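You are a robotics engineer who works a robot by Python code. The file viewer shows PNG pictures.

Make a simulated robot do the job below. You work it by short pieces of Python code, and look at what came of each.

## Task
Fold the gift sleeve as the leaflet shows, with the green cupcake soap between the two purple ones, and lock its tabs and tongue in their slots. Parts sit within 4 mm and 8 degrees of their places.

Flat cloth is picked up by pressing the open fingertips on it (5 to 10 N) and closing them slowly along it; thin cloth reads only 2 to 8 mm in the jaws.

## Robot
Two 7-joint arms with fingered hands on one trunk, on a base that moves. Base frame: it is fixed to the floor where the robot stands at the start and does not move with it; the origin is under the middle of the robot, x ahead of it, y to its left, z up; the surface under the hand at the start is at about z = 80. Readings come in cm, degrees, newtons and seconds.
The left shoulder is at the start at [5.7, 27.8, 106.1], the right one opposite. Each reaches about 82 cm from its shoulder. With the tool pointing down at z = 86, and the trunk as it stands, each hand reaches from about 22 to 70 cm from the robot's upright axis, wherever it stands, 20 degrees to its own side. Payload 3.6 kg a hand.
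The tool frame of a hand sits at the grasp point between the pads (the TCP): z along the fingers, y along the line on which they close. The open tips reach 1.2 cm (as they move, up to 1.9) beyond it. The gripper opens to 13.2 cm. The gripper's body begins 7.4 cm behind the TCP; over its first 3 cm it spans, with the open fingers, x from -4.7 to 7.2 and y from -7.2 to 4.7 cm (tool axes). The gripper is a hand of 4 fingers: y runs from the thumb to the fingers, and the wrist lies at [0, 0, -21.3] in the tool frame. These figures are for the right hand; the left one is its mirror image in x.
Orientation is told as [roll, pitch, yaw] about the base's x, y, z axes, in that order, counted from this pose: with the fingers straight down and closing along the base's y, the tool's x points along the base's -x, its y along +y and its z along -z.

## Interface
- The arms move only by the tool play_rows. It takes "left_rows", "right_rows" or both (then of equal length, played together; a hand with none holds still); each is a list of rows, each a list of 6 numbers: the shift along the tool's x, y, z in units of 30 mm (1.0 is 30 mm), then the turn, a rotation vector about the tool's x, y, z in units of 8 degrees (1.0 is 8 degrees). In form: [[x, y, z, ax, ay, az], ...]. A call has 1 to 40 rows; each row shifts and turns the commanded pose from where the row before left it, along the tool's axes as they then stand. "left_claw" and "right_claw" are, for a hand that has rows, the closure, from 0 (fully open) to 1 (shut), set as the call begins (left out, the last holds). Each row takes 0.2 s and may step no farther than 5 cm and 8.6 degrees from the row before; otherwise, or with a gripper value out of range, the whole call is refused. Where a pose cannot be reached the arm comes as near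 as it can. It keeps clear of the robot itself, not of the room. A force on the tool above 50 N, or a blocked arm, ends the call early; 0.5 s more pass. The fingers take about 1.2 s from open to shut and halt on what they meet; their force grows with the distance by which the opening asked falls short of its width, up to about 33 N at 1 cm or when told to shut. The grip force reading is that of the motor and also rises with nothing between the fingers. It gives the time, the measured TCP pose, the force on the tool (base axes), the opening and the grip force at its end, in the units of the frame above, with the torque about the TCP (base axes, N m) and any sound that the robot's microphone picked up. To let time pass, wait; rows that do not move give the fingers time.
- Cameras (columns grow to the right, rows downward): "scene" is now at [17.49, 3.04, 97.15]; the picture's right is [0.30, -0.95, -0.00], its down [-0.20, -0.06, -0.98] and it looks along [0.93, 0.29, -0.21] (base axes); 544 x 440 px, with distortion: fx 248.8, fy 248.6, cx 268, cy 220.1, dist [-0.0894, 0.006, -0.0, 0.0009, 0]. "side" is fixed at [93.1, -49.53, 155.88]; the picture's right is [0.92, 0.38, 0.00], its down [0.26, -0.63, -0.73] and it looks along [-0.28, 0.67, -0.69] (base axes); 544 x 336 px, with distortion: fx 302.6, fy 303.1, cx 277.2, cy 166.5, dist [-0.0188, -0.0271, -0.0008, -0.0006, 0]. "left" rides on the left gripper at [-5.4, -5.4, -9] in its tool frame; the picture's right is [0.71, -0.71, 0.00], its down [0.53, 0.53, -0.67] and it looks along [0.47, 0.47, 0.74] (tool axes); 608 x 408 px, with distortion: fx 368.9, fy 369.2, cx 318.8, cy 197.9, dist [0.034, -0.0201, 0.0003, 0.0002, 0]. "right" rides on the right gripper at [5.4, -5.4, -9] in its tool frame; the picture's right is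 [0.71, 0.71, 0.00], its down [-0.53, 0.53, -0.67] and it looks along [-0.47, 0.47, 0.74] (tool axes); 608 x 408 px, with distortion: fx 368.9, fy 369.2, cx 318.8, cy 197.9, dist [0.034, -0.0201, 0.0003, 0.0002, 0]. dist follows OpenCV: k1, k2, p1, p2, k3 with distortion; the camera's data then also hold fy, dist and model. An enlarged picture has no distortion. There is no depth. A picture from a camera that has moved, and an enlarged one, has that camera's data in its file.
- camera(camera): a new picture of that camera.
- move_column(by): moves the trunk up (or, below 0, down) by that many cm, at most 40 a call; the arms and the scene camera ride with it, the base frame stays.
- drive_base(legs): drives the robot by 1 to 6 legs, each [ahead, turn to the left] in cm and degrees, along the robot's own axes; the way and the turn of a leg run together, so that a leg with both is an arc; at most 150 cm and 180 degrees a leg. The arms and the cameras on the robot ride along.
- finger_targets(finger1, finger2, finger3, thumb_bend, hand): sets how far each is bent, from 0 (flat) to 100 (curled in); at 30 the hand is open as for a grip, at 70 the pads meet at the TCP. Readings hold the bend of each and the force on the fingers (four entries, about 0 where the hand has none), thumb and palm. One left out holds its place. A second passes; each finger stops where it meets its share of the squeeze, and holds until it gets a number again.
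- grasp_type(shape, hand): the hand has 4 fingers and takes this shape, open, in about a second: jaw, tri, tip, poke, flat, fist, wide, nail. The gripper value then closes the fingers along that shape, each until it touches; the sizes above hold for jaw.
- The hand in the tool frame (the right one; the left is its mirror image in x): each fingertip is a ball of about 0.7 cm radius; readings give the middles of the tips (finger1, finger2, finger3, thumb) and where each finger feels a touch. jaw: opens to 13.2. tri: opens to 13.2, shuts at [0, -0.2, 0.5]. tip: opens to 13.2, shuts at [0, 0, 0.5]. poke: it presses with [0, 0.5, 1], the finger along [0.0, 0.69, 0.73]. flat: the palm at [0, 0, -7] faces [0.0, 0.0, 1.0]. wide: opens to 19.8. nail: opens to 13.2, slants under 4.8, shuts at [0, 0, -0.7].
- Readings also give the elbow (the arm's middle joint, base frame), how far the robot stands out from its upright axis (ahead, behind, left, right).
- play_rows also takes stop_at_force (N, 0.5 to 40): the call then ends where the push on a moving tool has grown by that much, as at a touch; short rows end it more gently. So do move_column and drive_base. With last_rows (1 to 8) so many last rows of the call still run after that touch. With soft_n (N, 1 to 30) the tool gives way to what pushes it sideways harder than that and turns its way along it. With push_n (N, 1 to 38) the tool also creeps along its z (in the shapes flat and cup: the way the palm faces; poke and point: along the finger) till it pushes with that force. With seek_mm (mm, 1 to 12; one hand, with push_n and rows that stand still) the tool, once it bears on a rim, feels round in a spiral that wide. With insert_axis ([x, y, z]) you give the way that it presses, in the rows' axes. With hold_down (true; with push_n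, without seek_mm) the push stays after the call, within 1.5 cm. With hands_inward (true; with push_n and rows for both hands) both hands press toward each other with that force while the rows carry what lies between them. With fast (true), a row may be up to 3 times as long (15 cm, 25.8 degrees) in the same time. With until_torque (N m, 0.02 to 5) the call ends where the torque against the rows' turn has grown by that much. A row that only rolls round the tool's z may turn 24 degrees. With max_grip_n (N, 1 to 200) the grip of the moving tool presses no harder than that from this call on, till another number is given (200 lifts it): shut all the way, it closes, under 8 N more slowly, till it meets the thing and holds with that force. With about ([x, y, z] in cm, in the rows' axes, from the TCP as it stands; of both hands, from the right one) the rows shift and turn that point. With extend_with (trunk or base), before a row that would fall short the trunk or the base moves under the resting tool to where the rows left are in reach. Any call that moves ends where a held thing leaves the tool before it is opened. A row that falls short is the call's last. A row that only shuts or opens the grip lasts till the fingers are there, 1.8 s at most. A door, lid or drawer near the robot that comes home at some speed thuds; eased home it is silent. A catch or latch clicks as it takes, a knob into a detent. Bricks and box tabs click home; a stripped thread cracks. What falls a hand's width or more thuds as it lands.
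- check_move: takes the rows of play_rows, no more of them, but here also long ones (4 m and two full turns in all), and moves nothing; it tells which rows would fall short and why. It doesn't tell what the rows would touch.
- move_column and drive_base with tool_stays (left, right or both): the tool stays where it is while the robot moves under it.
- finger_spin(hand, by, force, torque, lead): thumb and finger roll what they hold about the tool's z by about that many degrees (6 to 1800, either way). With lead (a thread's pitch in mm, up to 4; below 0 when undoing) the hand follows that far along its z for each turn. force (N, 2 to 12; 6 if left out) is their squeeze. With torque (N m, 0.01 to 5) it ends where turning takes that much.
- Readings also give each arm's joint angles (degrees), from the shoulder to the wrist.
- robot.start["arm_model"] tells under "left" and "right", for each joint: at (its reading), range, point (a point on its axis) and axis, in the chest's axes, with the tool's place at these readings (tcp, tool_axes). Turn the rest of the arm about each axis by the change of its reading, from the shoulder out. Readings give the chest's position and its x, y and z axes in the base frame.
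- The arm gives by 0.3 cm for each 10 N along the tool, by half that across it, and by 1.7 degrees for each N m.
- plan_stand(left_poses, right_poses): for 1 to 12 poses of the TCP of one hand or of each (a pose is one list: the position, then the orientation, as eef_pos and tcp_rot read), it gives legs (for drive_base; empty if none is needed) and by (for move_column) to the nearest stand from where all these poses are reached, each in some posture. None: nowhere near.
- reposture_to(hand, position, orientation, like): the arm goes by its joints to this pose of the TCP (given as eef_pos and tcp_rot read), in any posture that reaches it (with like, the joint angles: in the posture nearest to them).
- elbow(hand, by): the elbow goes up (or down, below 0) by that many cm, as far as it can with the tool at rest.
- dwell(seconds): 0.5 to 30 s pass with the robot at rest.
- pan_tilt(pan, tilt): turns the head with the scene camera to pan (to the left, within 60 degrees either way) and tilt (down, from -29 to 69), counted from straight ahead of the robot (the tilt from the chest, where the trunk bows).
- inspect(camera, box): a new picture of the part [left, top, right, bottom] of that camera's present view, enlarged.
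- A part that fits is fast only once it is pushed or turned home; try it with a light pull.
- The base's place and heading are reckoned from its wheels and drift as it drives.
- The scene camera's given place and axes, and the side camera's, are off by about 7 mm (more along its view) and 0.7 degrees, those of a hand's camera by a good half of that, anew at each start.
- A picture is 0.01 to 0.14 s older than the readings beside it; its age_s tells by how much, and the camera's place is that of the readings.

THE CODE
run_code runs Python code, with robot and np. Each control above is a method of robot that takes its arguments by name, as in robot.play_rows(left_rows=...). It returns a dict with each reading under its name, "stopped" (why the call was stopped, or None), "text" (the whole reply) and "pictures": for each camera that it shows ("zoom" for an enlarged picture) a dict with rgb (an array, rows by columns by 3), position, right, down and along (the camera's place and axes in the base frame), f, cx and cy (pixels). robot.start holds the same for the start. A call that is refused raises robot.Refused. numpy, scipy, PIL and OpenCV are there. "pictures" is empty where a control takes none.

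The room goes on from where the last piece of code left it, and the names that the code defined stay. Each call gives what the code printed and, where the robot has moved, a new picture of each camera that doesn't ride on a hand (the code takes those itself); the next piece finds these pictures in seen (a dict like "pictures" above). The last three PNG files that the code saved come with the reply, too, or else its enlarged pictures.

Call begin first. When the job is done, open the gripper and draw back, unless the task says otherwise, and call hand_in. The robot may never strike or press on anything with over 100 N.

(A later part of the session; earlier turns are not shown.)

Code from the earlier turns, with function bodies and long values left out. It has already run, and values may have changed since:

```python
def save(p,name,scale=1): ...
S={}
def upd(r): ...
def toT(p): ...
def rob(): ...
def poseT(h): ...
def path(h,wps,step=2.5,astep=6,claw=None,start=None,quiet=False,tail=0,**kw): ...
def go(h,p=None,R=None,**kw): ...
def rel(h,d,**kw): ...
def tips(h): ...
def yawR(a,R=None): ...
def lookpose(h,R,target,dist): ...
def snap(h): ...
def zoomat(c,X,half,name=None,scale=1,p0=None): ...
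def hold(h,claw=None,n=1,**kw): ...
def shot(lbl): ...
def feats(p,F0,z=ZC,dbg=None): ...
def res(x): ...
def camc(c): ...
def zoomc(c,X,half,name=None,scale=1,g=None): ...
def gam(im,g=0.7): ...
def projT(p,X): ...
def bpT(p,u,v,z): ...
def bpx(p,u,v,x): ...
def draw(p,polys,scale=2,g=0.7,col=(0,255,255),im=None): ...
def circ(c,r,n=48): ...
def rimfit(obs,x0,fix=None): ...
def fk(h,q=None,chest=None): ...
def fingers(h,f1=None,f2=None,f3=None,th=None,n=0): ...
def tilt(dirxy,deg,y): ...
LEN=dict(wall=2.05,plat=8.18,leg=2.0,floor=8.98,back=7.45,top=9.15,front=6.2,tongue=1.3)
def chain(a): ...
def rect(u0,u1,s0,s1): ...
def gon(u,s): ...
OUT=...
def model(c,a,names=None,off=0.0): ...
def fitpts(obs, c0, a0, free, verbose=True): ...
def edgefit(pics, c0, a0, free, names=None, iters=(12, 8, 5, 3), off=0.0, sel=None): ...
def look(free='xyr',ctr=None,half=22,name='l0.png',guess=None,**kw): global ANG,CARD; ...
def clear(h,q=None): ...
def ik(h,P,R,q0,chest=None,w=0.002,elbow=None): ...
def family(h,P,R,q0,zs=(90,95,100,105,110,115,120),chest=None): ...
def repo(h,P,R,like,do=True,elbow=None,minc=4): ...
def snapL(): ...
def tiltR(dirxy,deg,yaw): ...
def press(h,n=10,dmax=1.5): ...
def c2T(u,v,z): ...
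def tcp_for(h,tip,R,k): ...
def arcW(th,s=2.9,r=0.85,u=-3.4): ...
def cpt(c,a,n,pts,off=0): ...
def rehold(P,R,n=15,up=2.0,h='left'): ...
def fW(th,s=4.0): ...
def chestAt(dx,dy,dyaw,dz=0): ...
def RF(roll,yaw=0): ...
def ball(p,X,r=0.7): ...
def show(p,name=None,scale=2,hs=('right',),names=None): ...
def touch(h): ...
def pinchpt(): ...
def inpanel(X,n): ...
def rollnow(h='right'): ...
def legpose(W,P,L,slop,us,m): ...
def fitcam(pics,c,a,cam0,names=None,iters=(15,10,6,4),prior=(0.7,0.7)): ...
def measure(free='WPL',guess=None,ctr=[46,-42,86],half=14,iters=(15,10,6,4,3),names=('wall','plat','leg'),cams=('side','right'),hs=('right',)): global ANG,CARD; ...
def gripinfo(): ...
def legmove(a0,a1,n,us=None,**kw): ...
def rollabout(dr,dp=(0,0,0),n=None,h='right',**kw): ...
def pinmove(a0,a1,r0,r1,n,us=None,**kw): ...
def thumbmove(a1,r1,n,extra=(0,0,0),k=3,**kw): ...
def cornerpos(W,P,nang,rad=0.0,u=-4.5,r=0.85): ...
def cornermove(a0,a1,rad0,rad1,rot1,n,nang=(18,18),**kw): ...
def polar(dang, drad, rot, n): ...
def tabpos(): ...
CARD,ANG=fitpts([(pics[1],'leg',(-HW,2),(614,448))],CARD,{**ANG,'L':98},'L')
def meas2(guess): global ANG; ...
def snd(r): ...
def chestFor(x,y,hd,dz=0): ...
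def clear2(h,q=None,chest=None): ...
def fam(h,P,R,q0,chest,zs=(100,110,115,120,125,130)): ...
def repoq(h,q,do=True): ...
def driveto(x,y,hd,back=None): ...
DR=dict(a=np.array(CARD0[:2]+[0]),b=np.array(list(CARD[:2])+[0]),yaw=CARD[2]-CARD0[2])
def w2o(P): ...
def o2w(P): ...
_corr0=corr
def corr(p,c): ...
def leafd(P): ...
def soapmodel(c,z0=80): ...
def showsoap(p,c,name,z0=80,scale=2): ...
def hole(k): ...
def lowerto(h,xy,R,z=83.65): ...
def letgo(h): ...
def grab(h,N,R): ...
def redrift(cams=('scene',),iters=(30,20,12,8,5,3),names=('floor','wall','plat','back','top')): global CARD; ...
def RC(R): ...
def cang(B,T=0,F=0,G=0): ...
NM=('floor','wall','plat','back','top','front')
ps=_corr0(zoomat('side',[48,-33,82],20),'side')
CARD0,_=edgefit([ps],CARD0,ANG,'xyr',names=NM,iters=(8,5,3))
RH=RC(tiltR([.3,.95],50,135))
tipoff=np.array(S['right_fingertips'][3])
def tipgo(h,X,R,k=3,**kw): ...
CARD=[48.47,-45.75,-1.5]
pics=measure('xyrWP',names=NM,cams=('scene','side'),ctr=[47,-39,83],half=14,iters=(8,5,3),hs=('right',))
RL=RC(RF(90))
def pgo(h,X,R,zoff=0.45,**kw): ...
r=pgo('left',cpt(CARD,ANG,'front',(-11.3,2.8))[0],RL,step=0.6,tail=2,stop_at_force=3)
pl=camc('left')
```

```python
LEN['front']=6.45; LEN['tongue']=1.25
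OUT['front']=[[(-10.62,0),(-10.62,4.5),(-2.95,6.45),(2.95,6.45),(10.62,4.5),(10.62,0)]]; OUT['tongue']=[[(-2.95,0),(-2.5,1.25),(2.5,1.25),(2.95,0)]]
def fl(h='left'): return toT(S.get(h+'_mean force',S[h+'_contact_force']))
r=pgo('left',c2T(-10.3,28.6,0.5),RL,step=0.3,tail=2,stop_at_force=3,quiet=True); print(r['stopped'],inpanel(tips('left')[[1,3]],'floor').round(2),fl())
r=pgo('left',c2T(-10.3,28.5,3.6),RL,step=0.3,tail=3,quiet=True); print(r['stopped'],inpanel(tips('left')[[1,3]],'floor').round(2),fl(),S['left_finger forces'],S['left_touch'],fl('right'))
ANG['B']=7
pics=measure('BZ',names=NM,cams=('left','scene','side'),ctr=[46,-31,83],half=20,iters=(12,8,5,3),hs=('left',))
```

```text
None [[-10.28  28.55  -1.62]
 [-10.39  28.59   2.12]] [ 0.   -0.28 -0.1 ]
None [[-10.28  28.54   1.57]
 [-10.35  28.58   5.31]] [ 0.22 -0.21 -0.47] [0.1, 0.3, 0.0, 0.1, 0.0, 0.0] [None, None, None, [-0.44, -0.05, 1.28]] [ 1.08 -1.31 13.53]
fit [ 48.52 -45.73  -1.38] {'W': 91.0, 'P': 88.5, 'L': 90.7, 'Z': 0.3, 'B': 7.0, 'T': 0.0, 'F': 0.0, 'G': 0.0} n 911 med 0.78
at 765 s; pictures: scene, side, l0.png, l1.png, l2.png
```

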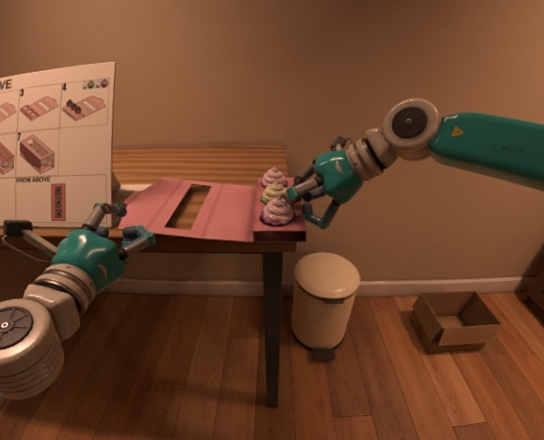

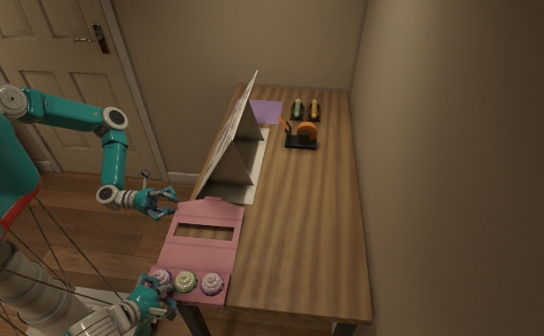

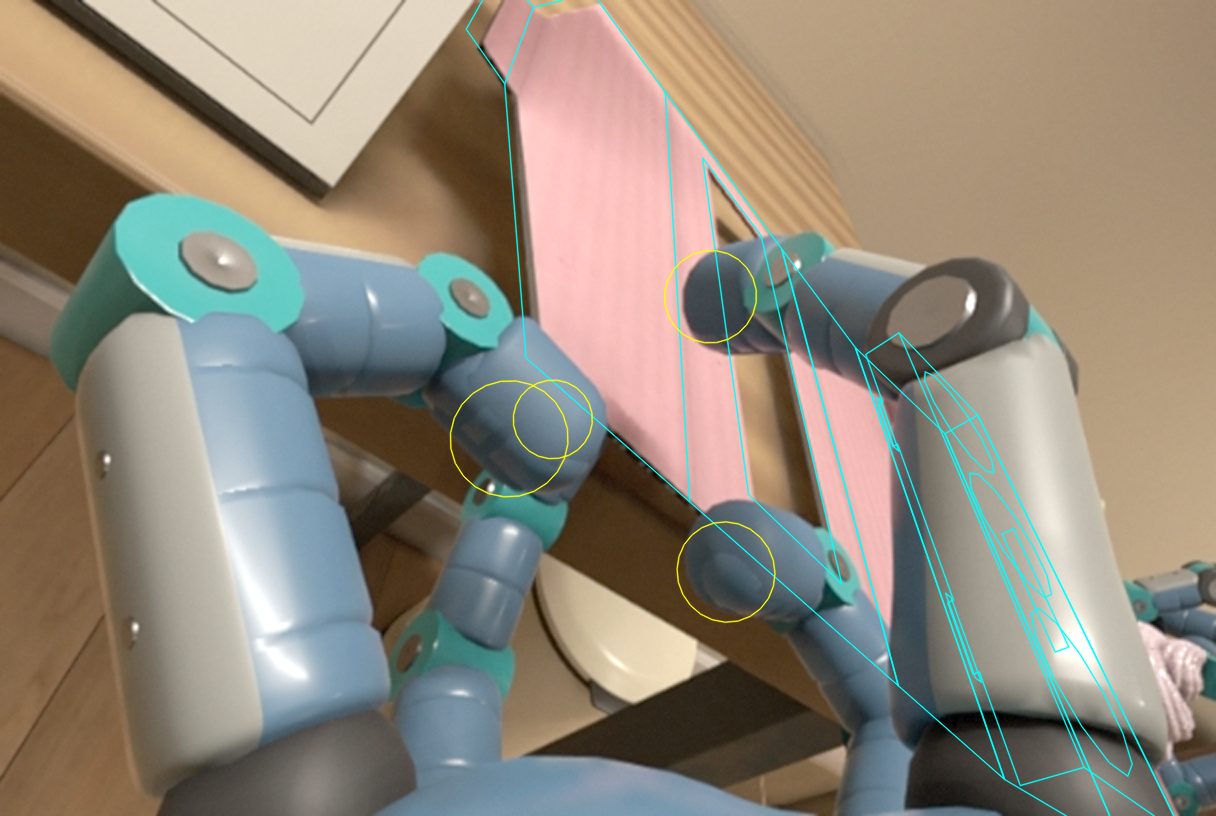

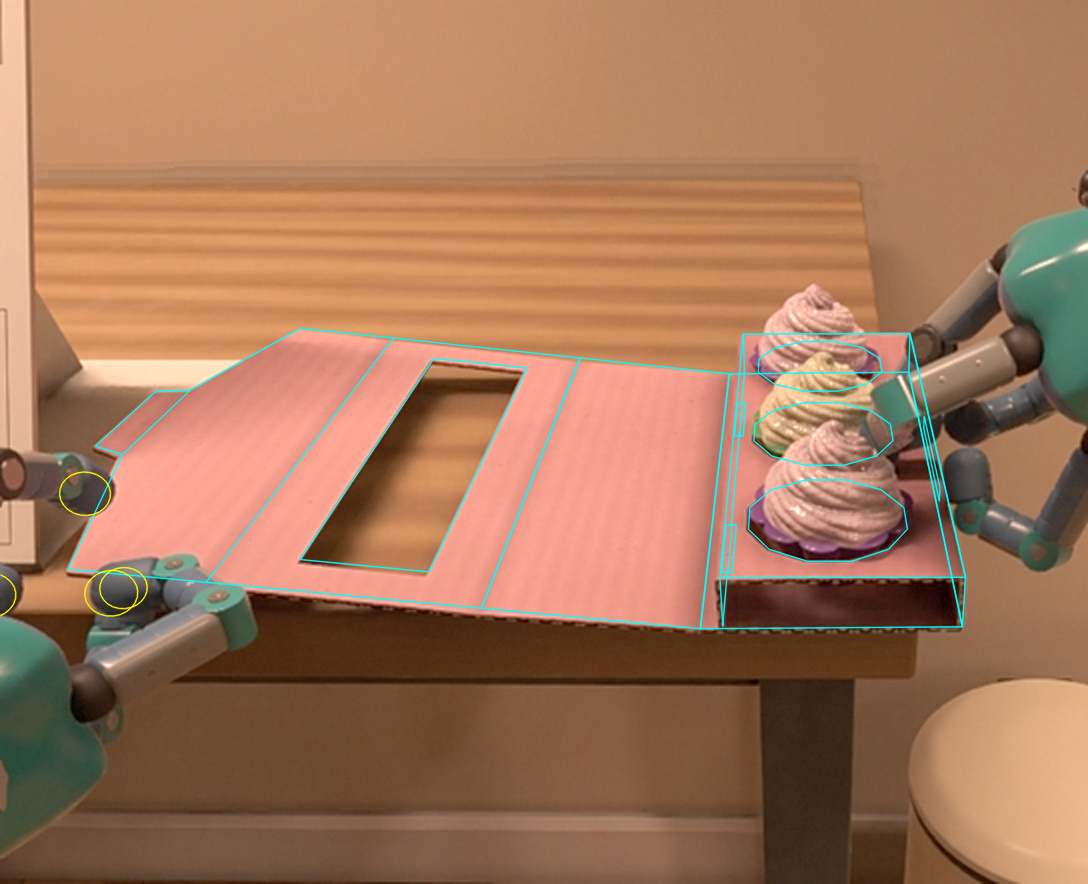

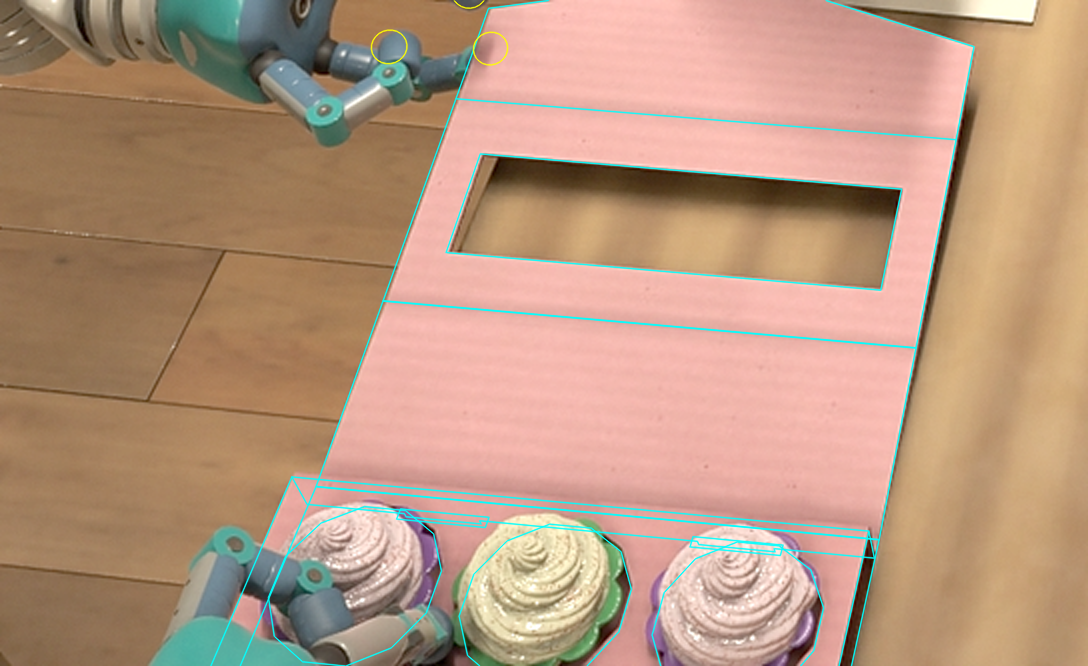

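```python
def arcB(b0,b1,u=-9.5,step=2.5,**kw):
    wps=[]; t=np.array(S['left_fingertips'][1])
    for b in np.linspace(b0,b1,int(abs(b1-b0)/step)+2)[1:]:
        R=RC(RF(90-b)); X=cpt(CARD,cang(b),'front',(u,2.9),-0.85)[0]; wps.append((X-R@t,R))
    r=path('left',wps,step=1.2,astep=5,tail=3,quiet=True,**kw)
    print(r['stopped'],'FL',fl(),S['left_finger forces'],'FR',fl('right'),snd(r),S['left_joint angles']); return r
def mcov(free='BTFZ',guess={},cams=('scene','side'),ctr=None,half=20,iters=(14,10,6,4,3),hs=('left',),names=NM):
    return measure(free,guess,ctr=ctr if ctr is not None else c2T(-2,9,9),half=half,iters=iters,names=names,cams=cams,hs=hs)
r=arcB(7,9,u=-9.9); r=arcB(9,20); pics=mcov(guess=dict(B=20))
if abs(ANG['Z'])<3:
    r=arcB(20,36); pics=mcov(guess=dict(B=36))
```

```text
None FL [-0.36  0.27 -0.2 ] [0.0, 0.1, 0.0, 0.1, 0.1, 0.0] FR [ 0.59 -1.3  13.91] [] [29.9, 47.4, -74.2, 112.0, 125.3, 74.6, 97.6]
None FL [-0.09  0.37 -0.55] [0.0, 0.6, 0.1, 0.0, 0.1, 0.1] FR [ 0.88 -1.13 13.07] [] [34.4, 48.7, -74.9, 117.6, 130.6, 78.0, 82.5]
fit [ 48.52 -45.73  -1.38] {'W': 91.0, 'P': 88.5, 'L': 90.7, 'Z': 0.5, 'B': 14.6, 'T': 7.1, 'F': 1.4, 'G': 0.0} n 742 med 0.75
None FL [ 0.    0.01 -0.57] [0.0, 0.6, 0.0, 0.1, 0.1, 0.1] FR [ 1.17 -1.28 13.66] [] [41.7, 46.8, -75.9, 124.0, 137.8, 85.3, 59.7]
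fit [ 48.52 -45.73  -1.38] {'W': 91.0, 'P': 88.5, 'L': 90.7, 'Z': 0.5, 'B': 30.4, 'T': 10.0, 'F': 3.8, 'G': 0.0} n 750 med 0.75
at 771 s; pictures: scene, side, l0.png, l1.png
```

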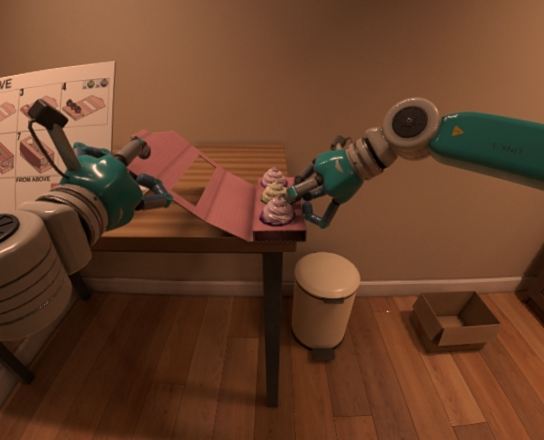

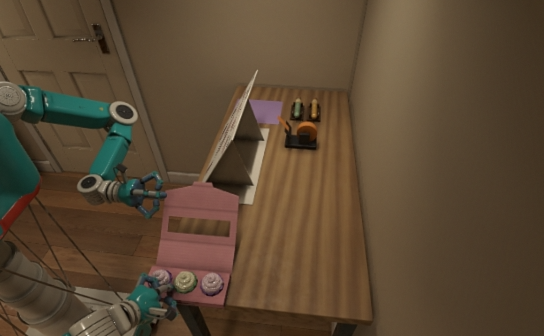

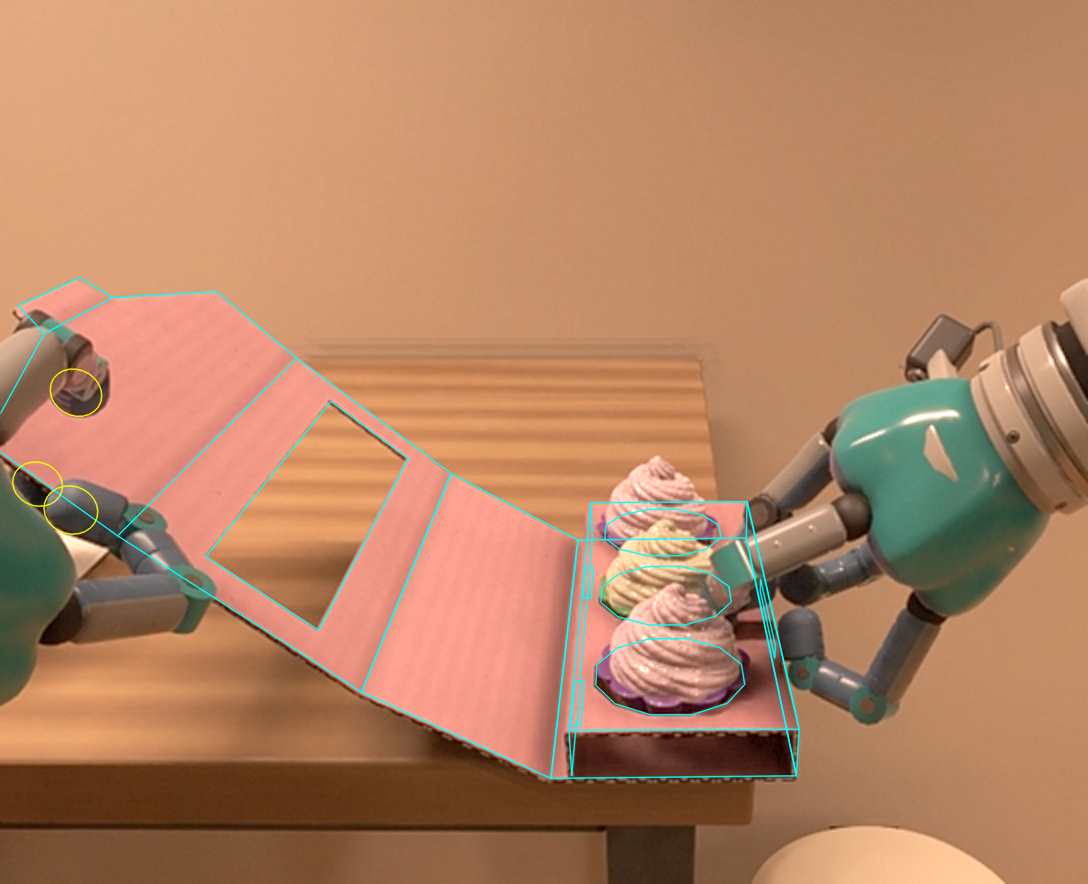

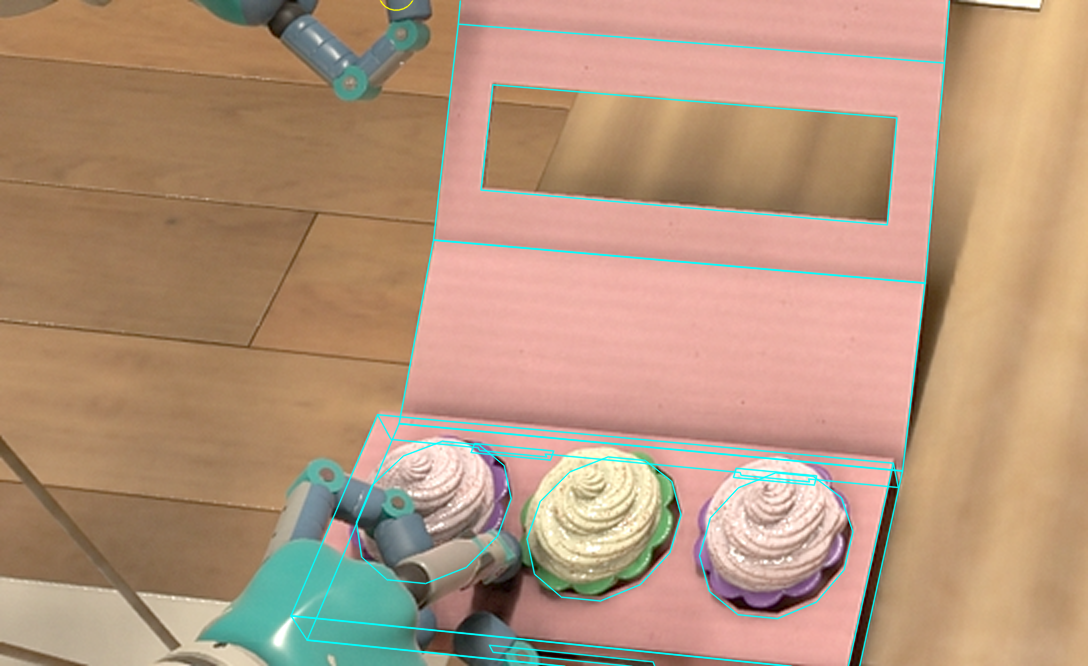

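```python
r=arcB(36,66); pics=mcov(guess=dict(B=61)); 
if abs(ANG['Z'])<3:
    r=arcB(66,97); upd(robot.pan_tilt(pan=0,tilt=25)); pics=mcov(guess=dict(B=92),ctr=c2T(-4,8,11),half=22)
```

```text
None FL [-0.45  0.85  0.15] [0.0, 0.6, 0.1, 0.1, 0.1, 0.0] FR [ 0.89 -1.43 13.3 ] [] [51.2, 33.4, -74.2, 123.4, 145.1, 96.0, 19.2]
fit [ 48.52 -45.73  -1.38] {'W': 91.0, 'P': 88.5, 'L': 90.7, 'Z': 0.5, 'B': 58.5, 'T': 11.5, 'F': 2.5, 'G': 0.0} n 739 med 0.75
None FL [0.   0.4  0.34] [0.1, 0.5, 0.0, 0.0, 0.0, 0.0] FR [ 0.77 -1.1  13.43] [] [50.6, 13.1, -69.3, 109.1, 140.0, 94.9, -20.4]
fit [ 48.52 -45.73  -1.38] {'W': 91.0, 'P': 88.5, 'L': 90.7, 'Z': 3.7, 'B': 89.9, 'T': 10.1, 'F': 19.5, 'G': 0.0} n 545 med 0.82
at 778 s; pictures: scene, side, l0.png, l1.png
```

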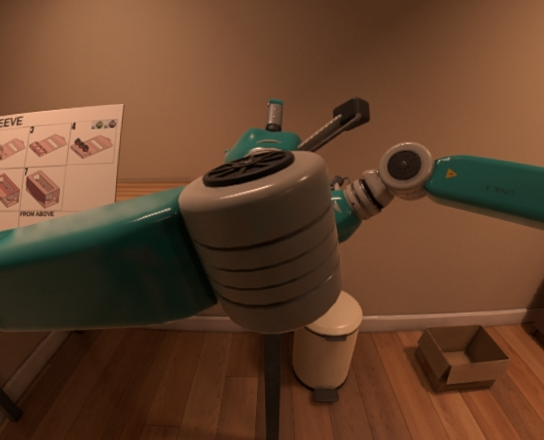

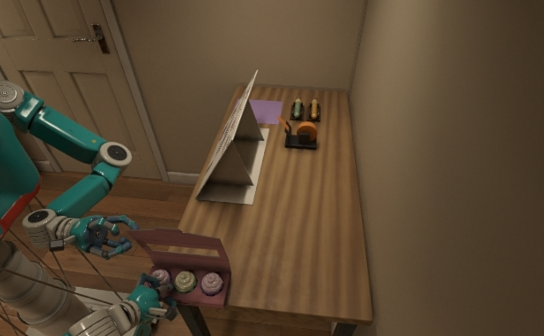

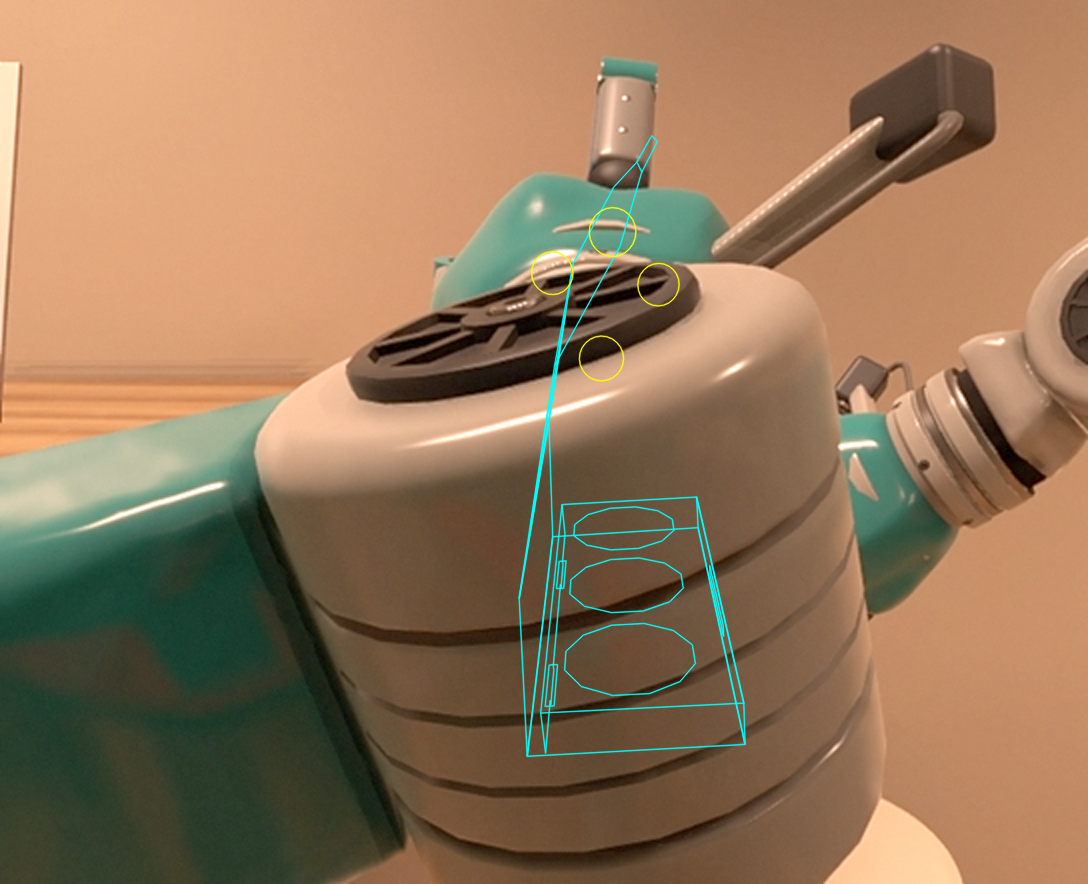

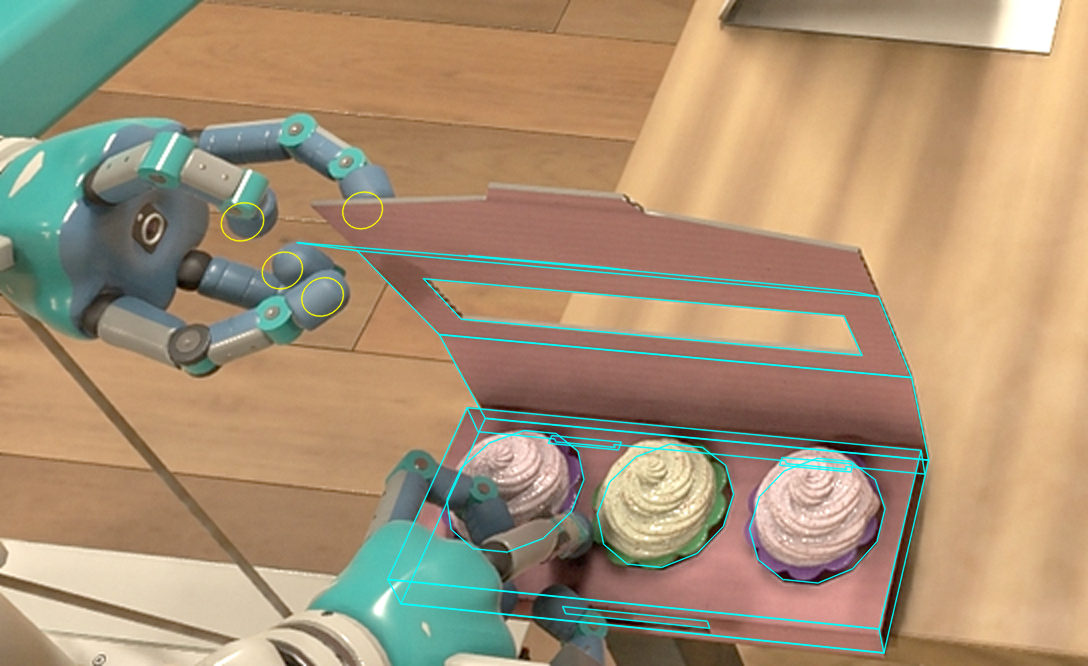

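```python
ANG.update(Z=0,F=3,G=0)
r=arcB(97,108); pics=mcov('BTF',guess=dict(B=101,T=10,F=3),cams=('side','left','right'),ctr=c2T(-2,7,10),half=20,hs=())
```

```text
None FL [0.41 0.18 0.18] [0.0, 0.3, 0.0, 0.0, 0.0, 0.0] FR [ 1.08 -0.34 12.71] [] [51.7, 6.5, -70.1, 101.4, 138.9, 94.7, -30.5]
fit [ 48.52 -45.73  -1.38] {'W': 91.0, 'P': 88.5, 'L': 90.7, 'Z': 0.0, 'B': 101.4, 'T': 9.6, 'F': 0.4, 'G': 0.0} n 754 med 1.0
at 780 s; pictures: scene, side, l0.png, l1.png, l2.png
```

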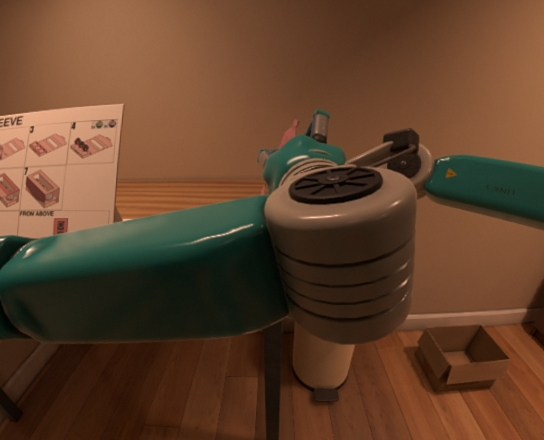

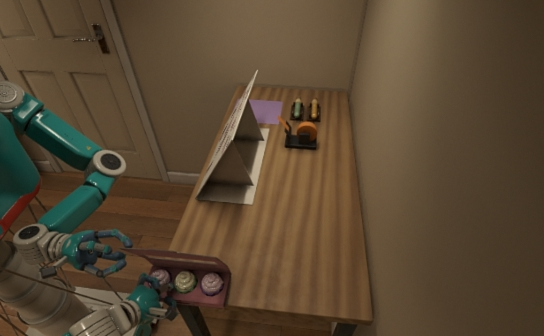

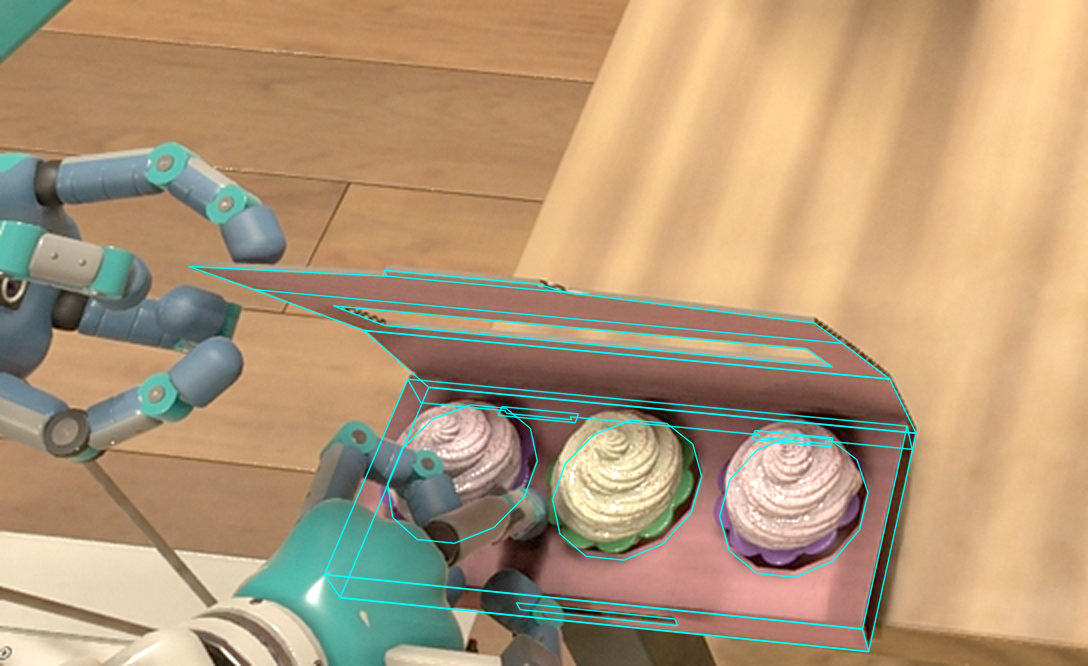

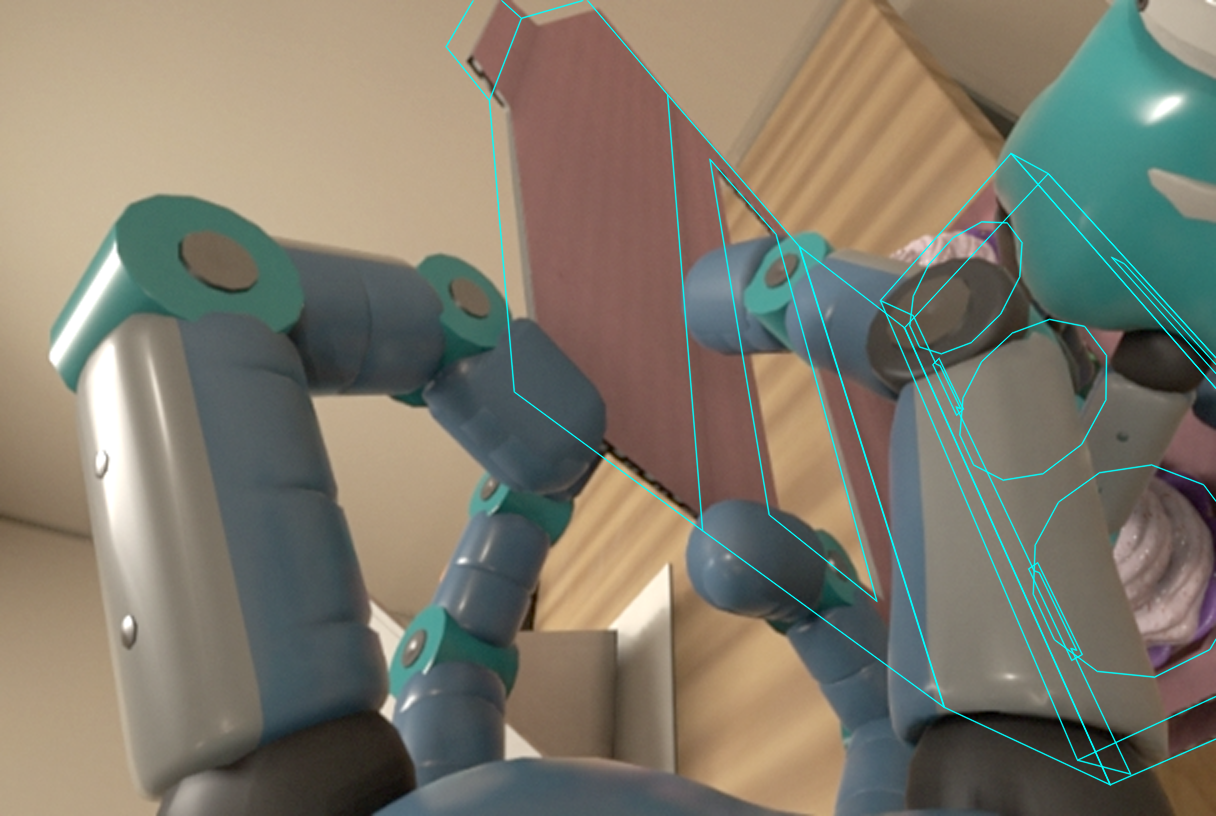

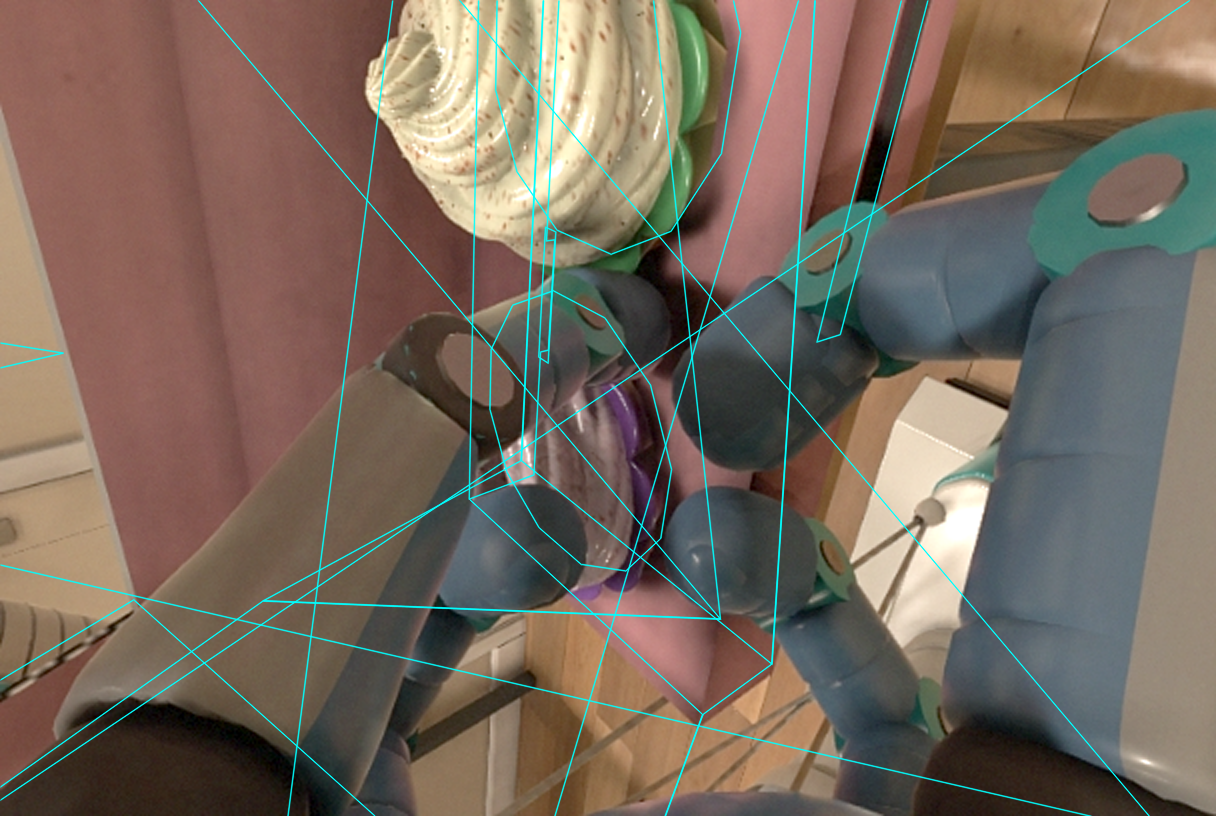

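```python
r=arcB(108,111.5,step=1.5); pics=mcov('BT',guess=dict(B=104,T=10,F=2),cams=('side',),ctr=c2T(-2,7,10),half=20,hs=())
r=arcB(111.5,66,step=3)
r=rel('left',[-5,2,0],step=1,quiet=True); r=go('left',[30,-20,92],RC(RF(40)),step=2,quiet=True,tail=2)
pics=mcov('BTF',guess=dict(B=68,T=1,F=0),cams=('side','scene'),ctr=c2T(-3,9,10),half=22,hs=())
```

```text
None FL [-0.1   0.65 -0.11] [0.1, 0.4, 0.0, 0.0, 0.0, 0.0] FR [ 0.88 -0.83 13.37] [] [52.6, 5.1, -71.0, 99.1, 139.2, 94.5, -32.4]
fit [ 48.52 -45.73  -1.38] {'W': 91.0, 'P': 88.5, 'L': 90.7, 'Z': 0.0, 'B': 104.6, 'T': 11.7, 'F': 2.0, 'G': 0.0} n 405 med 0.75
None FL [ 0.41  0.33 -0.14] [0.1, 0.1, 0.0, 0.0, 0.1, 0.0] FR [ 0.84 -1.42 13.3 ] [] [32.5, 25.2, -56.3, 123.6, 136.7, 81.2, 1.8]
fit [ 48.52 -45.73  -1.38] {'W': 91.0, 'P': 88.5, 'L': 90.7, 'Z': 0.0, 'B': 68.8, 'T': 1.5, 'F': 2.7, 'G': 0.0} n 812 med 0.75
at 789 s; pictures: scene, side, l0.png, l1.png
```

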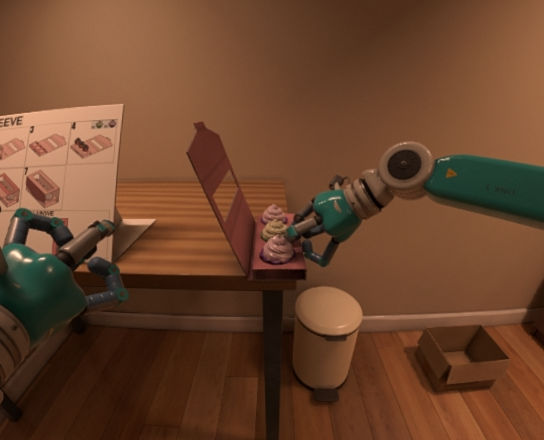

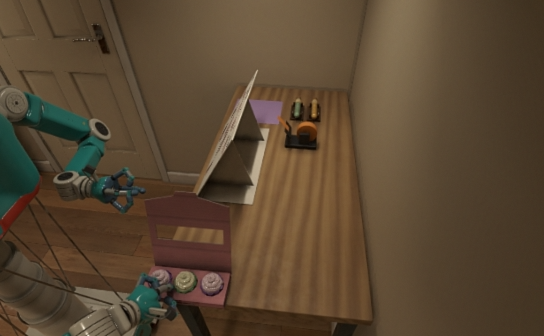

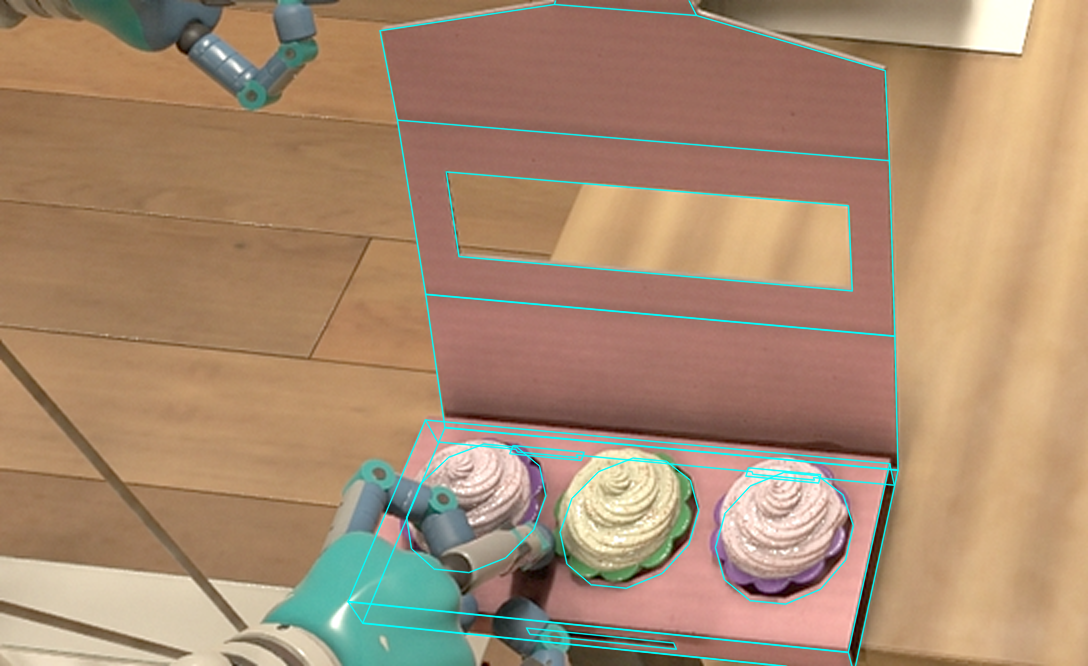

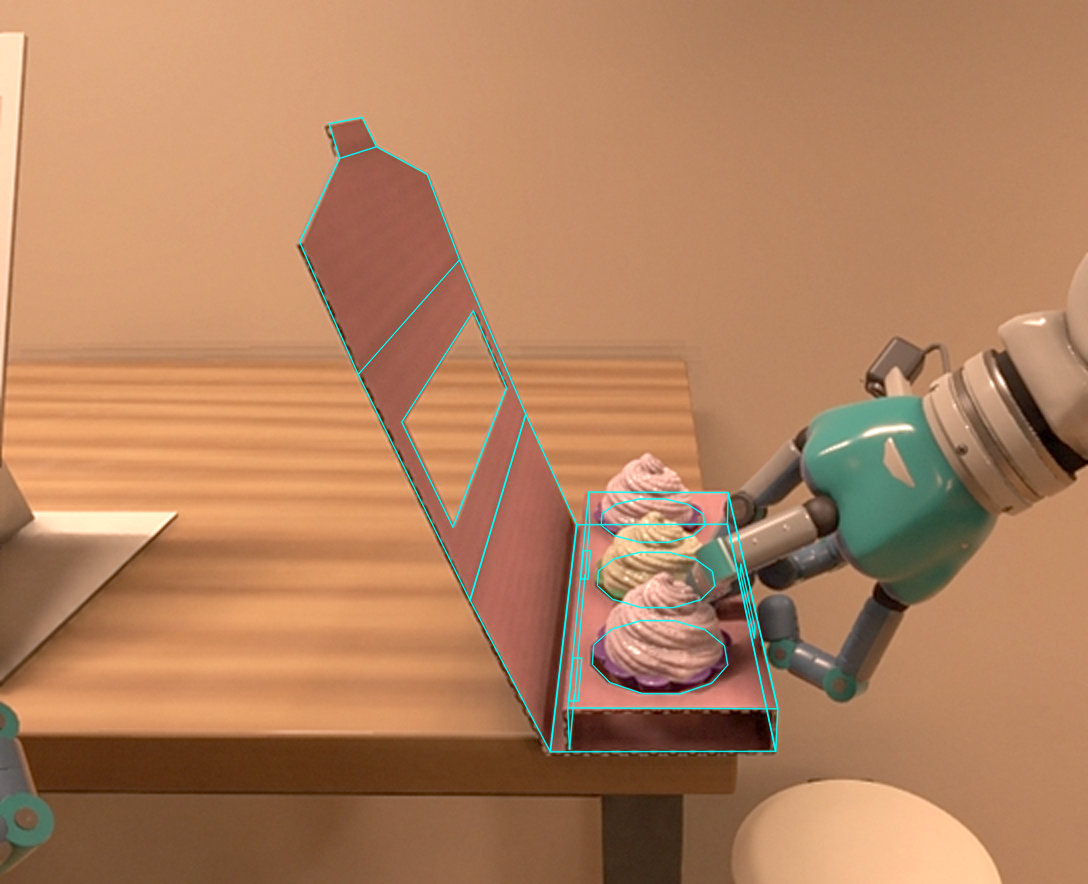

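```python
d=c2T(1.6,2.7,0)-c2T(0,0,0)
r=rel('right',d,step=0.2,push_n=12,hold_down=True,tail=3); print(snd(r),fl('right'))
CARD=[CARD[0]+d[0],CARD[1]+d[1],CARD[2]]
pics=mcov('xyrWPBT',cams=('side','scene'),ctr=c2T(-3,6,7),half=17,hs=('right',))
print(inpanel(tips('right')[3],'floor'))
```

```text
>> right_touch: [-, [-0.27, 2.98, -1.85], [-3.74, 0.05, -1.44], [0.25, -0.39, 1.32]]
right p [ 46.28 -41.09  82.97] z [ 0.25  0.73 -0.64] y [-0.62 -0.39 -0.68] F [-0.84 -3.92 11.2 ] w 0.01 ff [0.1, 5.9, 1.0, 0.1, 14.7, 0.0]
[] [-1.92 -4.48 11.27]
fit [ 49.46 -43.89  -4.98] {'W': 120.2, 'P': 55.4, 'L': 90.7, 'Z': 0.0, 'B': 67.4, 'T': 2.5, 'F': 2.7, 'G': 0.0} n 703 med 0.73
[[-2.98  3.19  2.61]]
at 793 s; pictures: scene, side, l0.png, l1.png
```

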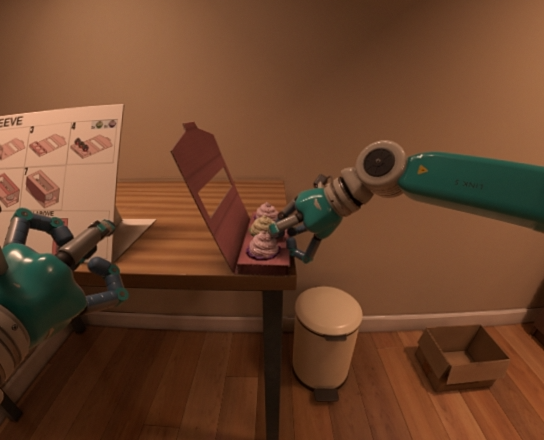

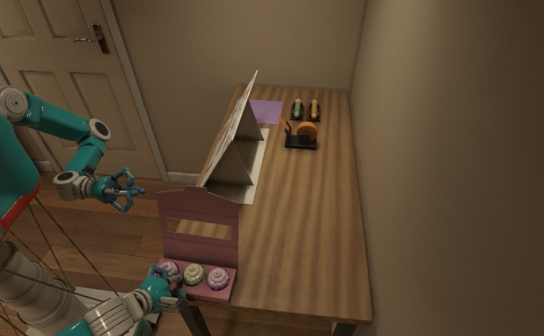

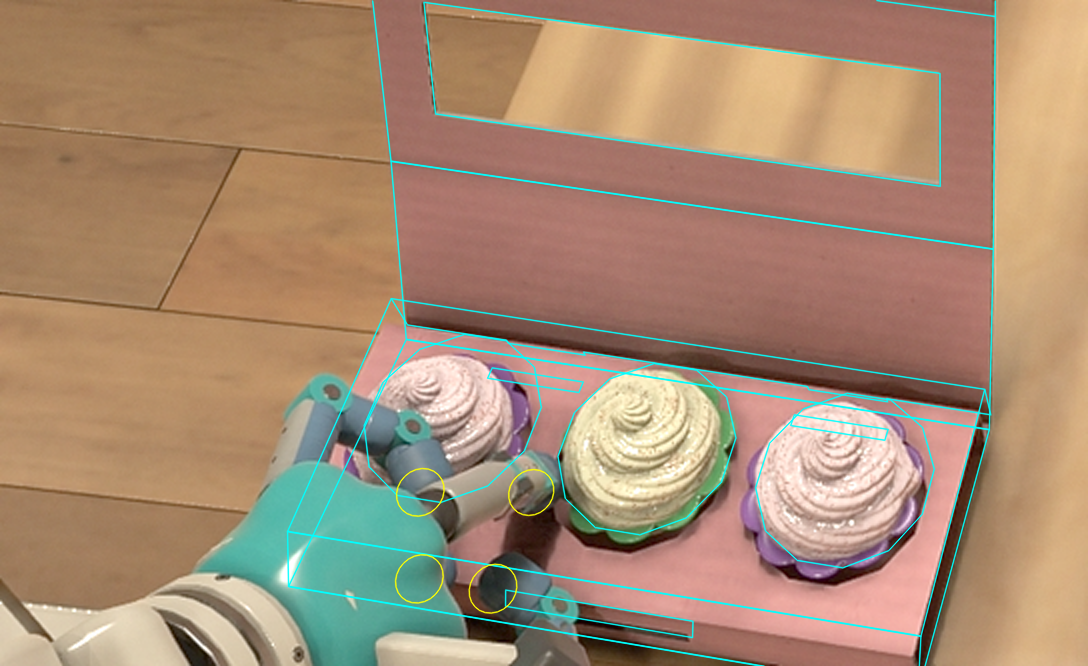

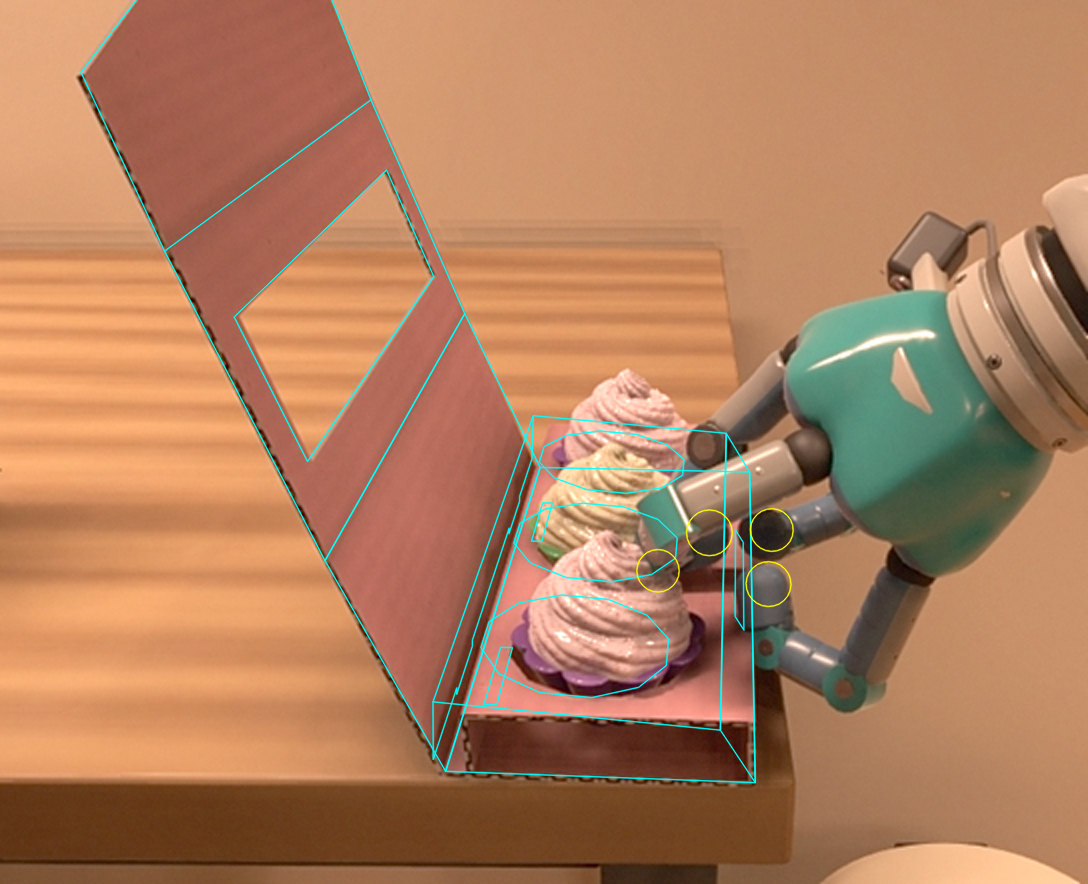

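```python
ANG.update(W=90.5,P=89,L=90.5)
p,R=poseT('right')
r=path('right',[(p+[0,-0.2,1.2],None),(p+[0,-2,5],None)],step=0.4,tail=2); print(snd(r))
Rlook=RC(tiltR([0,1],20,135))
pics=mcov('xyrBT',cams=('side','scene'),ctr=c2T(-3,6,5),half=13,hs=('right',))
pr=camc('right'); save(pr['rgb'],'c.png',2)
```

```text
right p [ 46.31 -42.76  87.46] z [ 0.25  0.73 -0.64] y [-0.62 -0.39 -0.68] F [-0.25 -0.14 -0.6 ] w 0.01 ff [0.0, 0.1, 0.0, 0.1, 0.0, 0.0]
[]
fit [ 49.41 -43.76  -5.13] {'W': 90.5, 'P': 89.0, 'L': 90.5, 'Z': 0.0, 'B': 68.8, 'T': 1.5, 'F': 2.7, 'G': 0.0} n 551 med 0.8
at 797 s; pictures: scene, side, l0.png, l1.png, c.png
```

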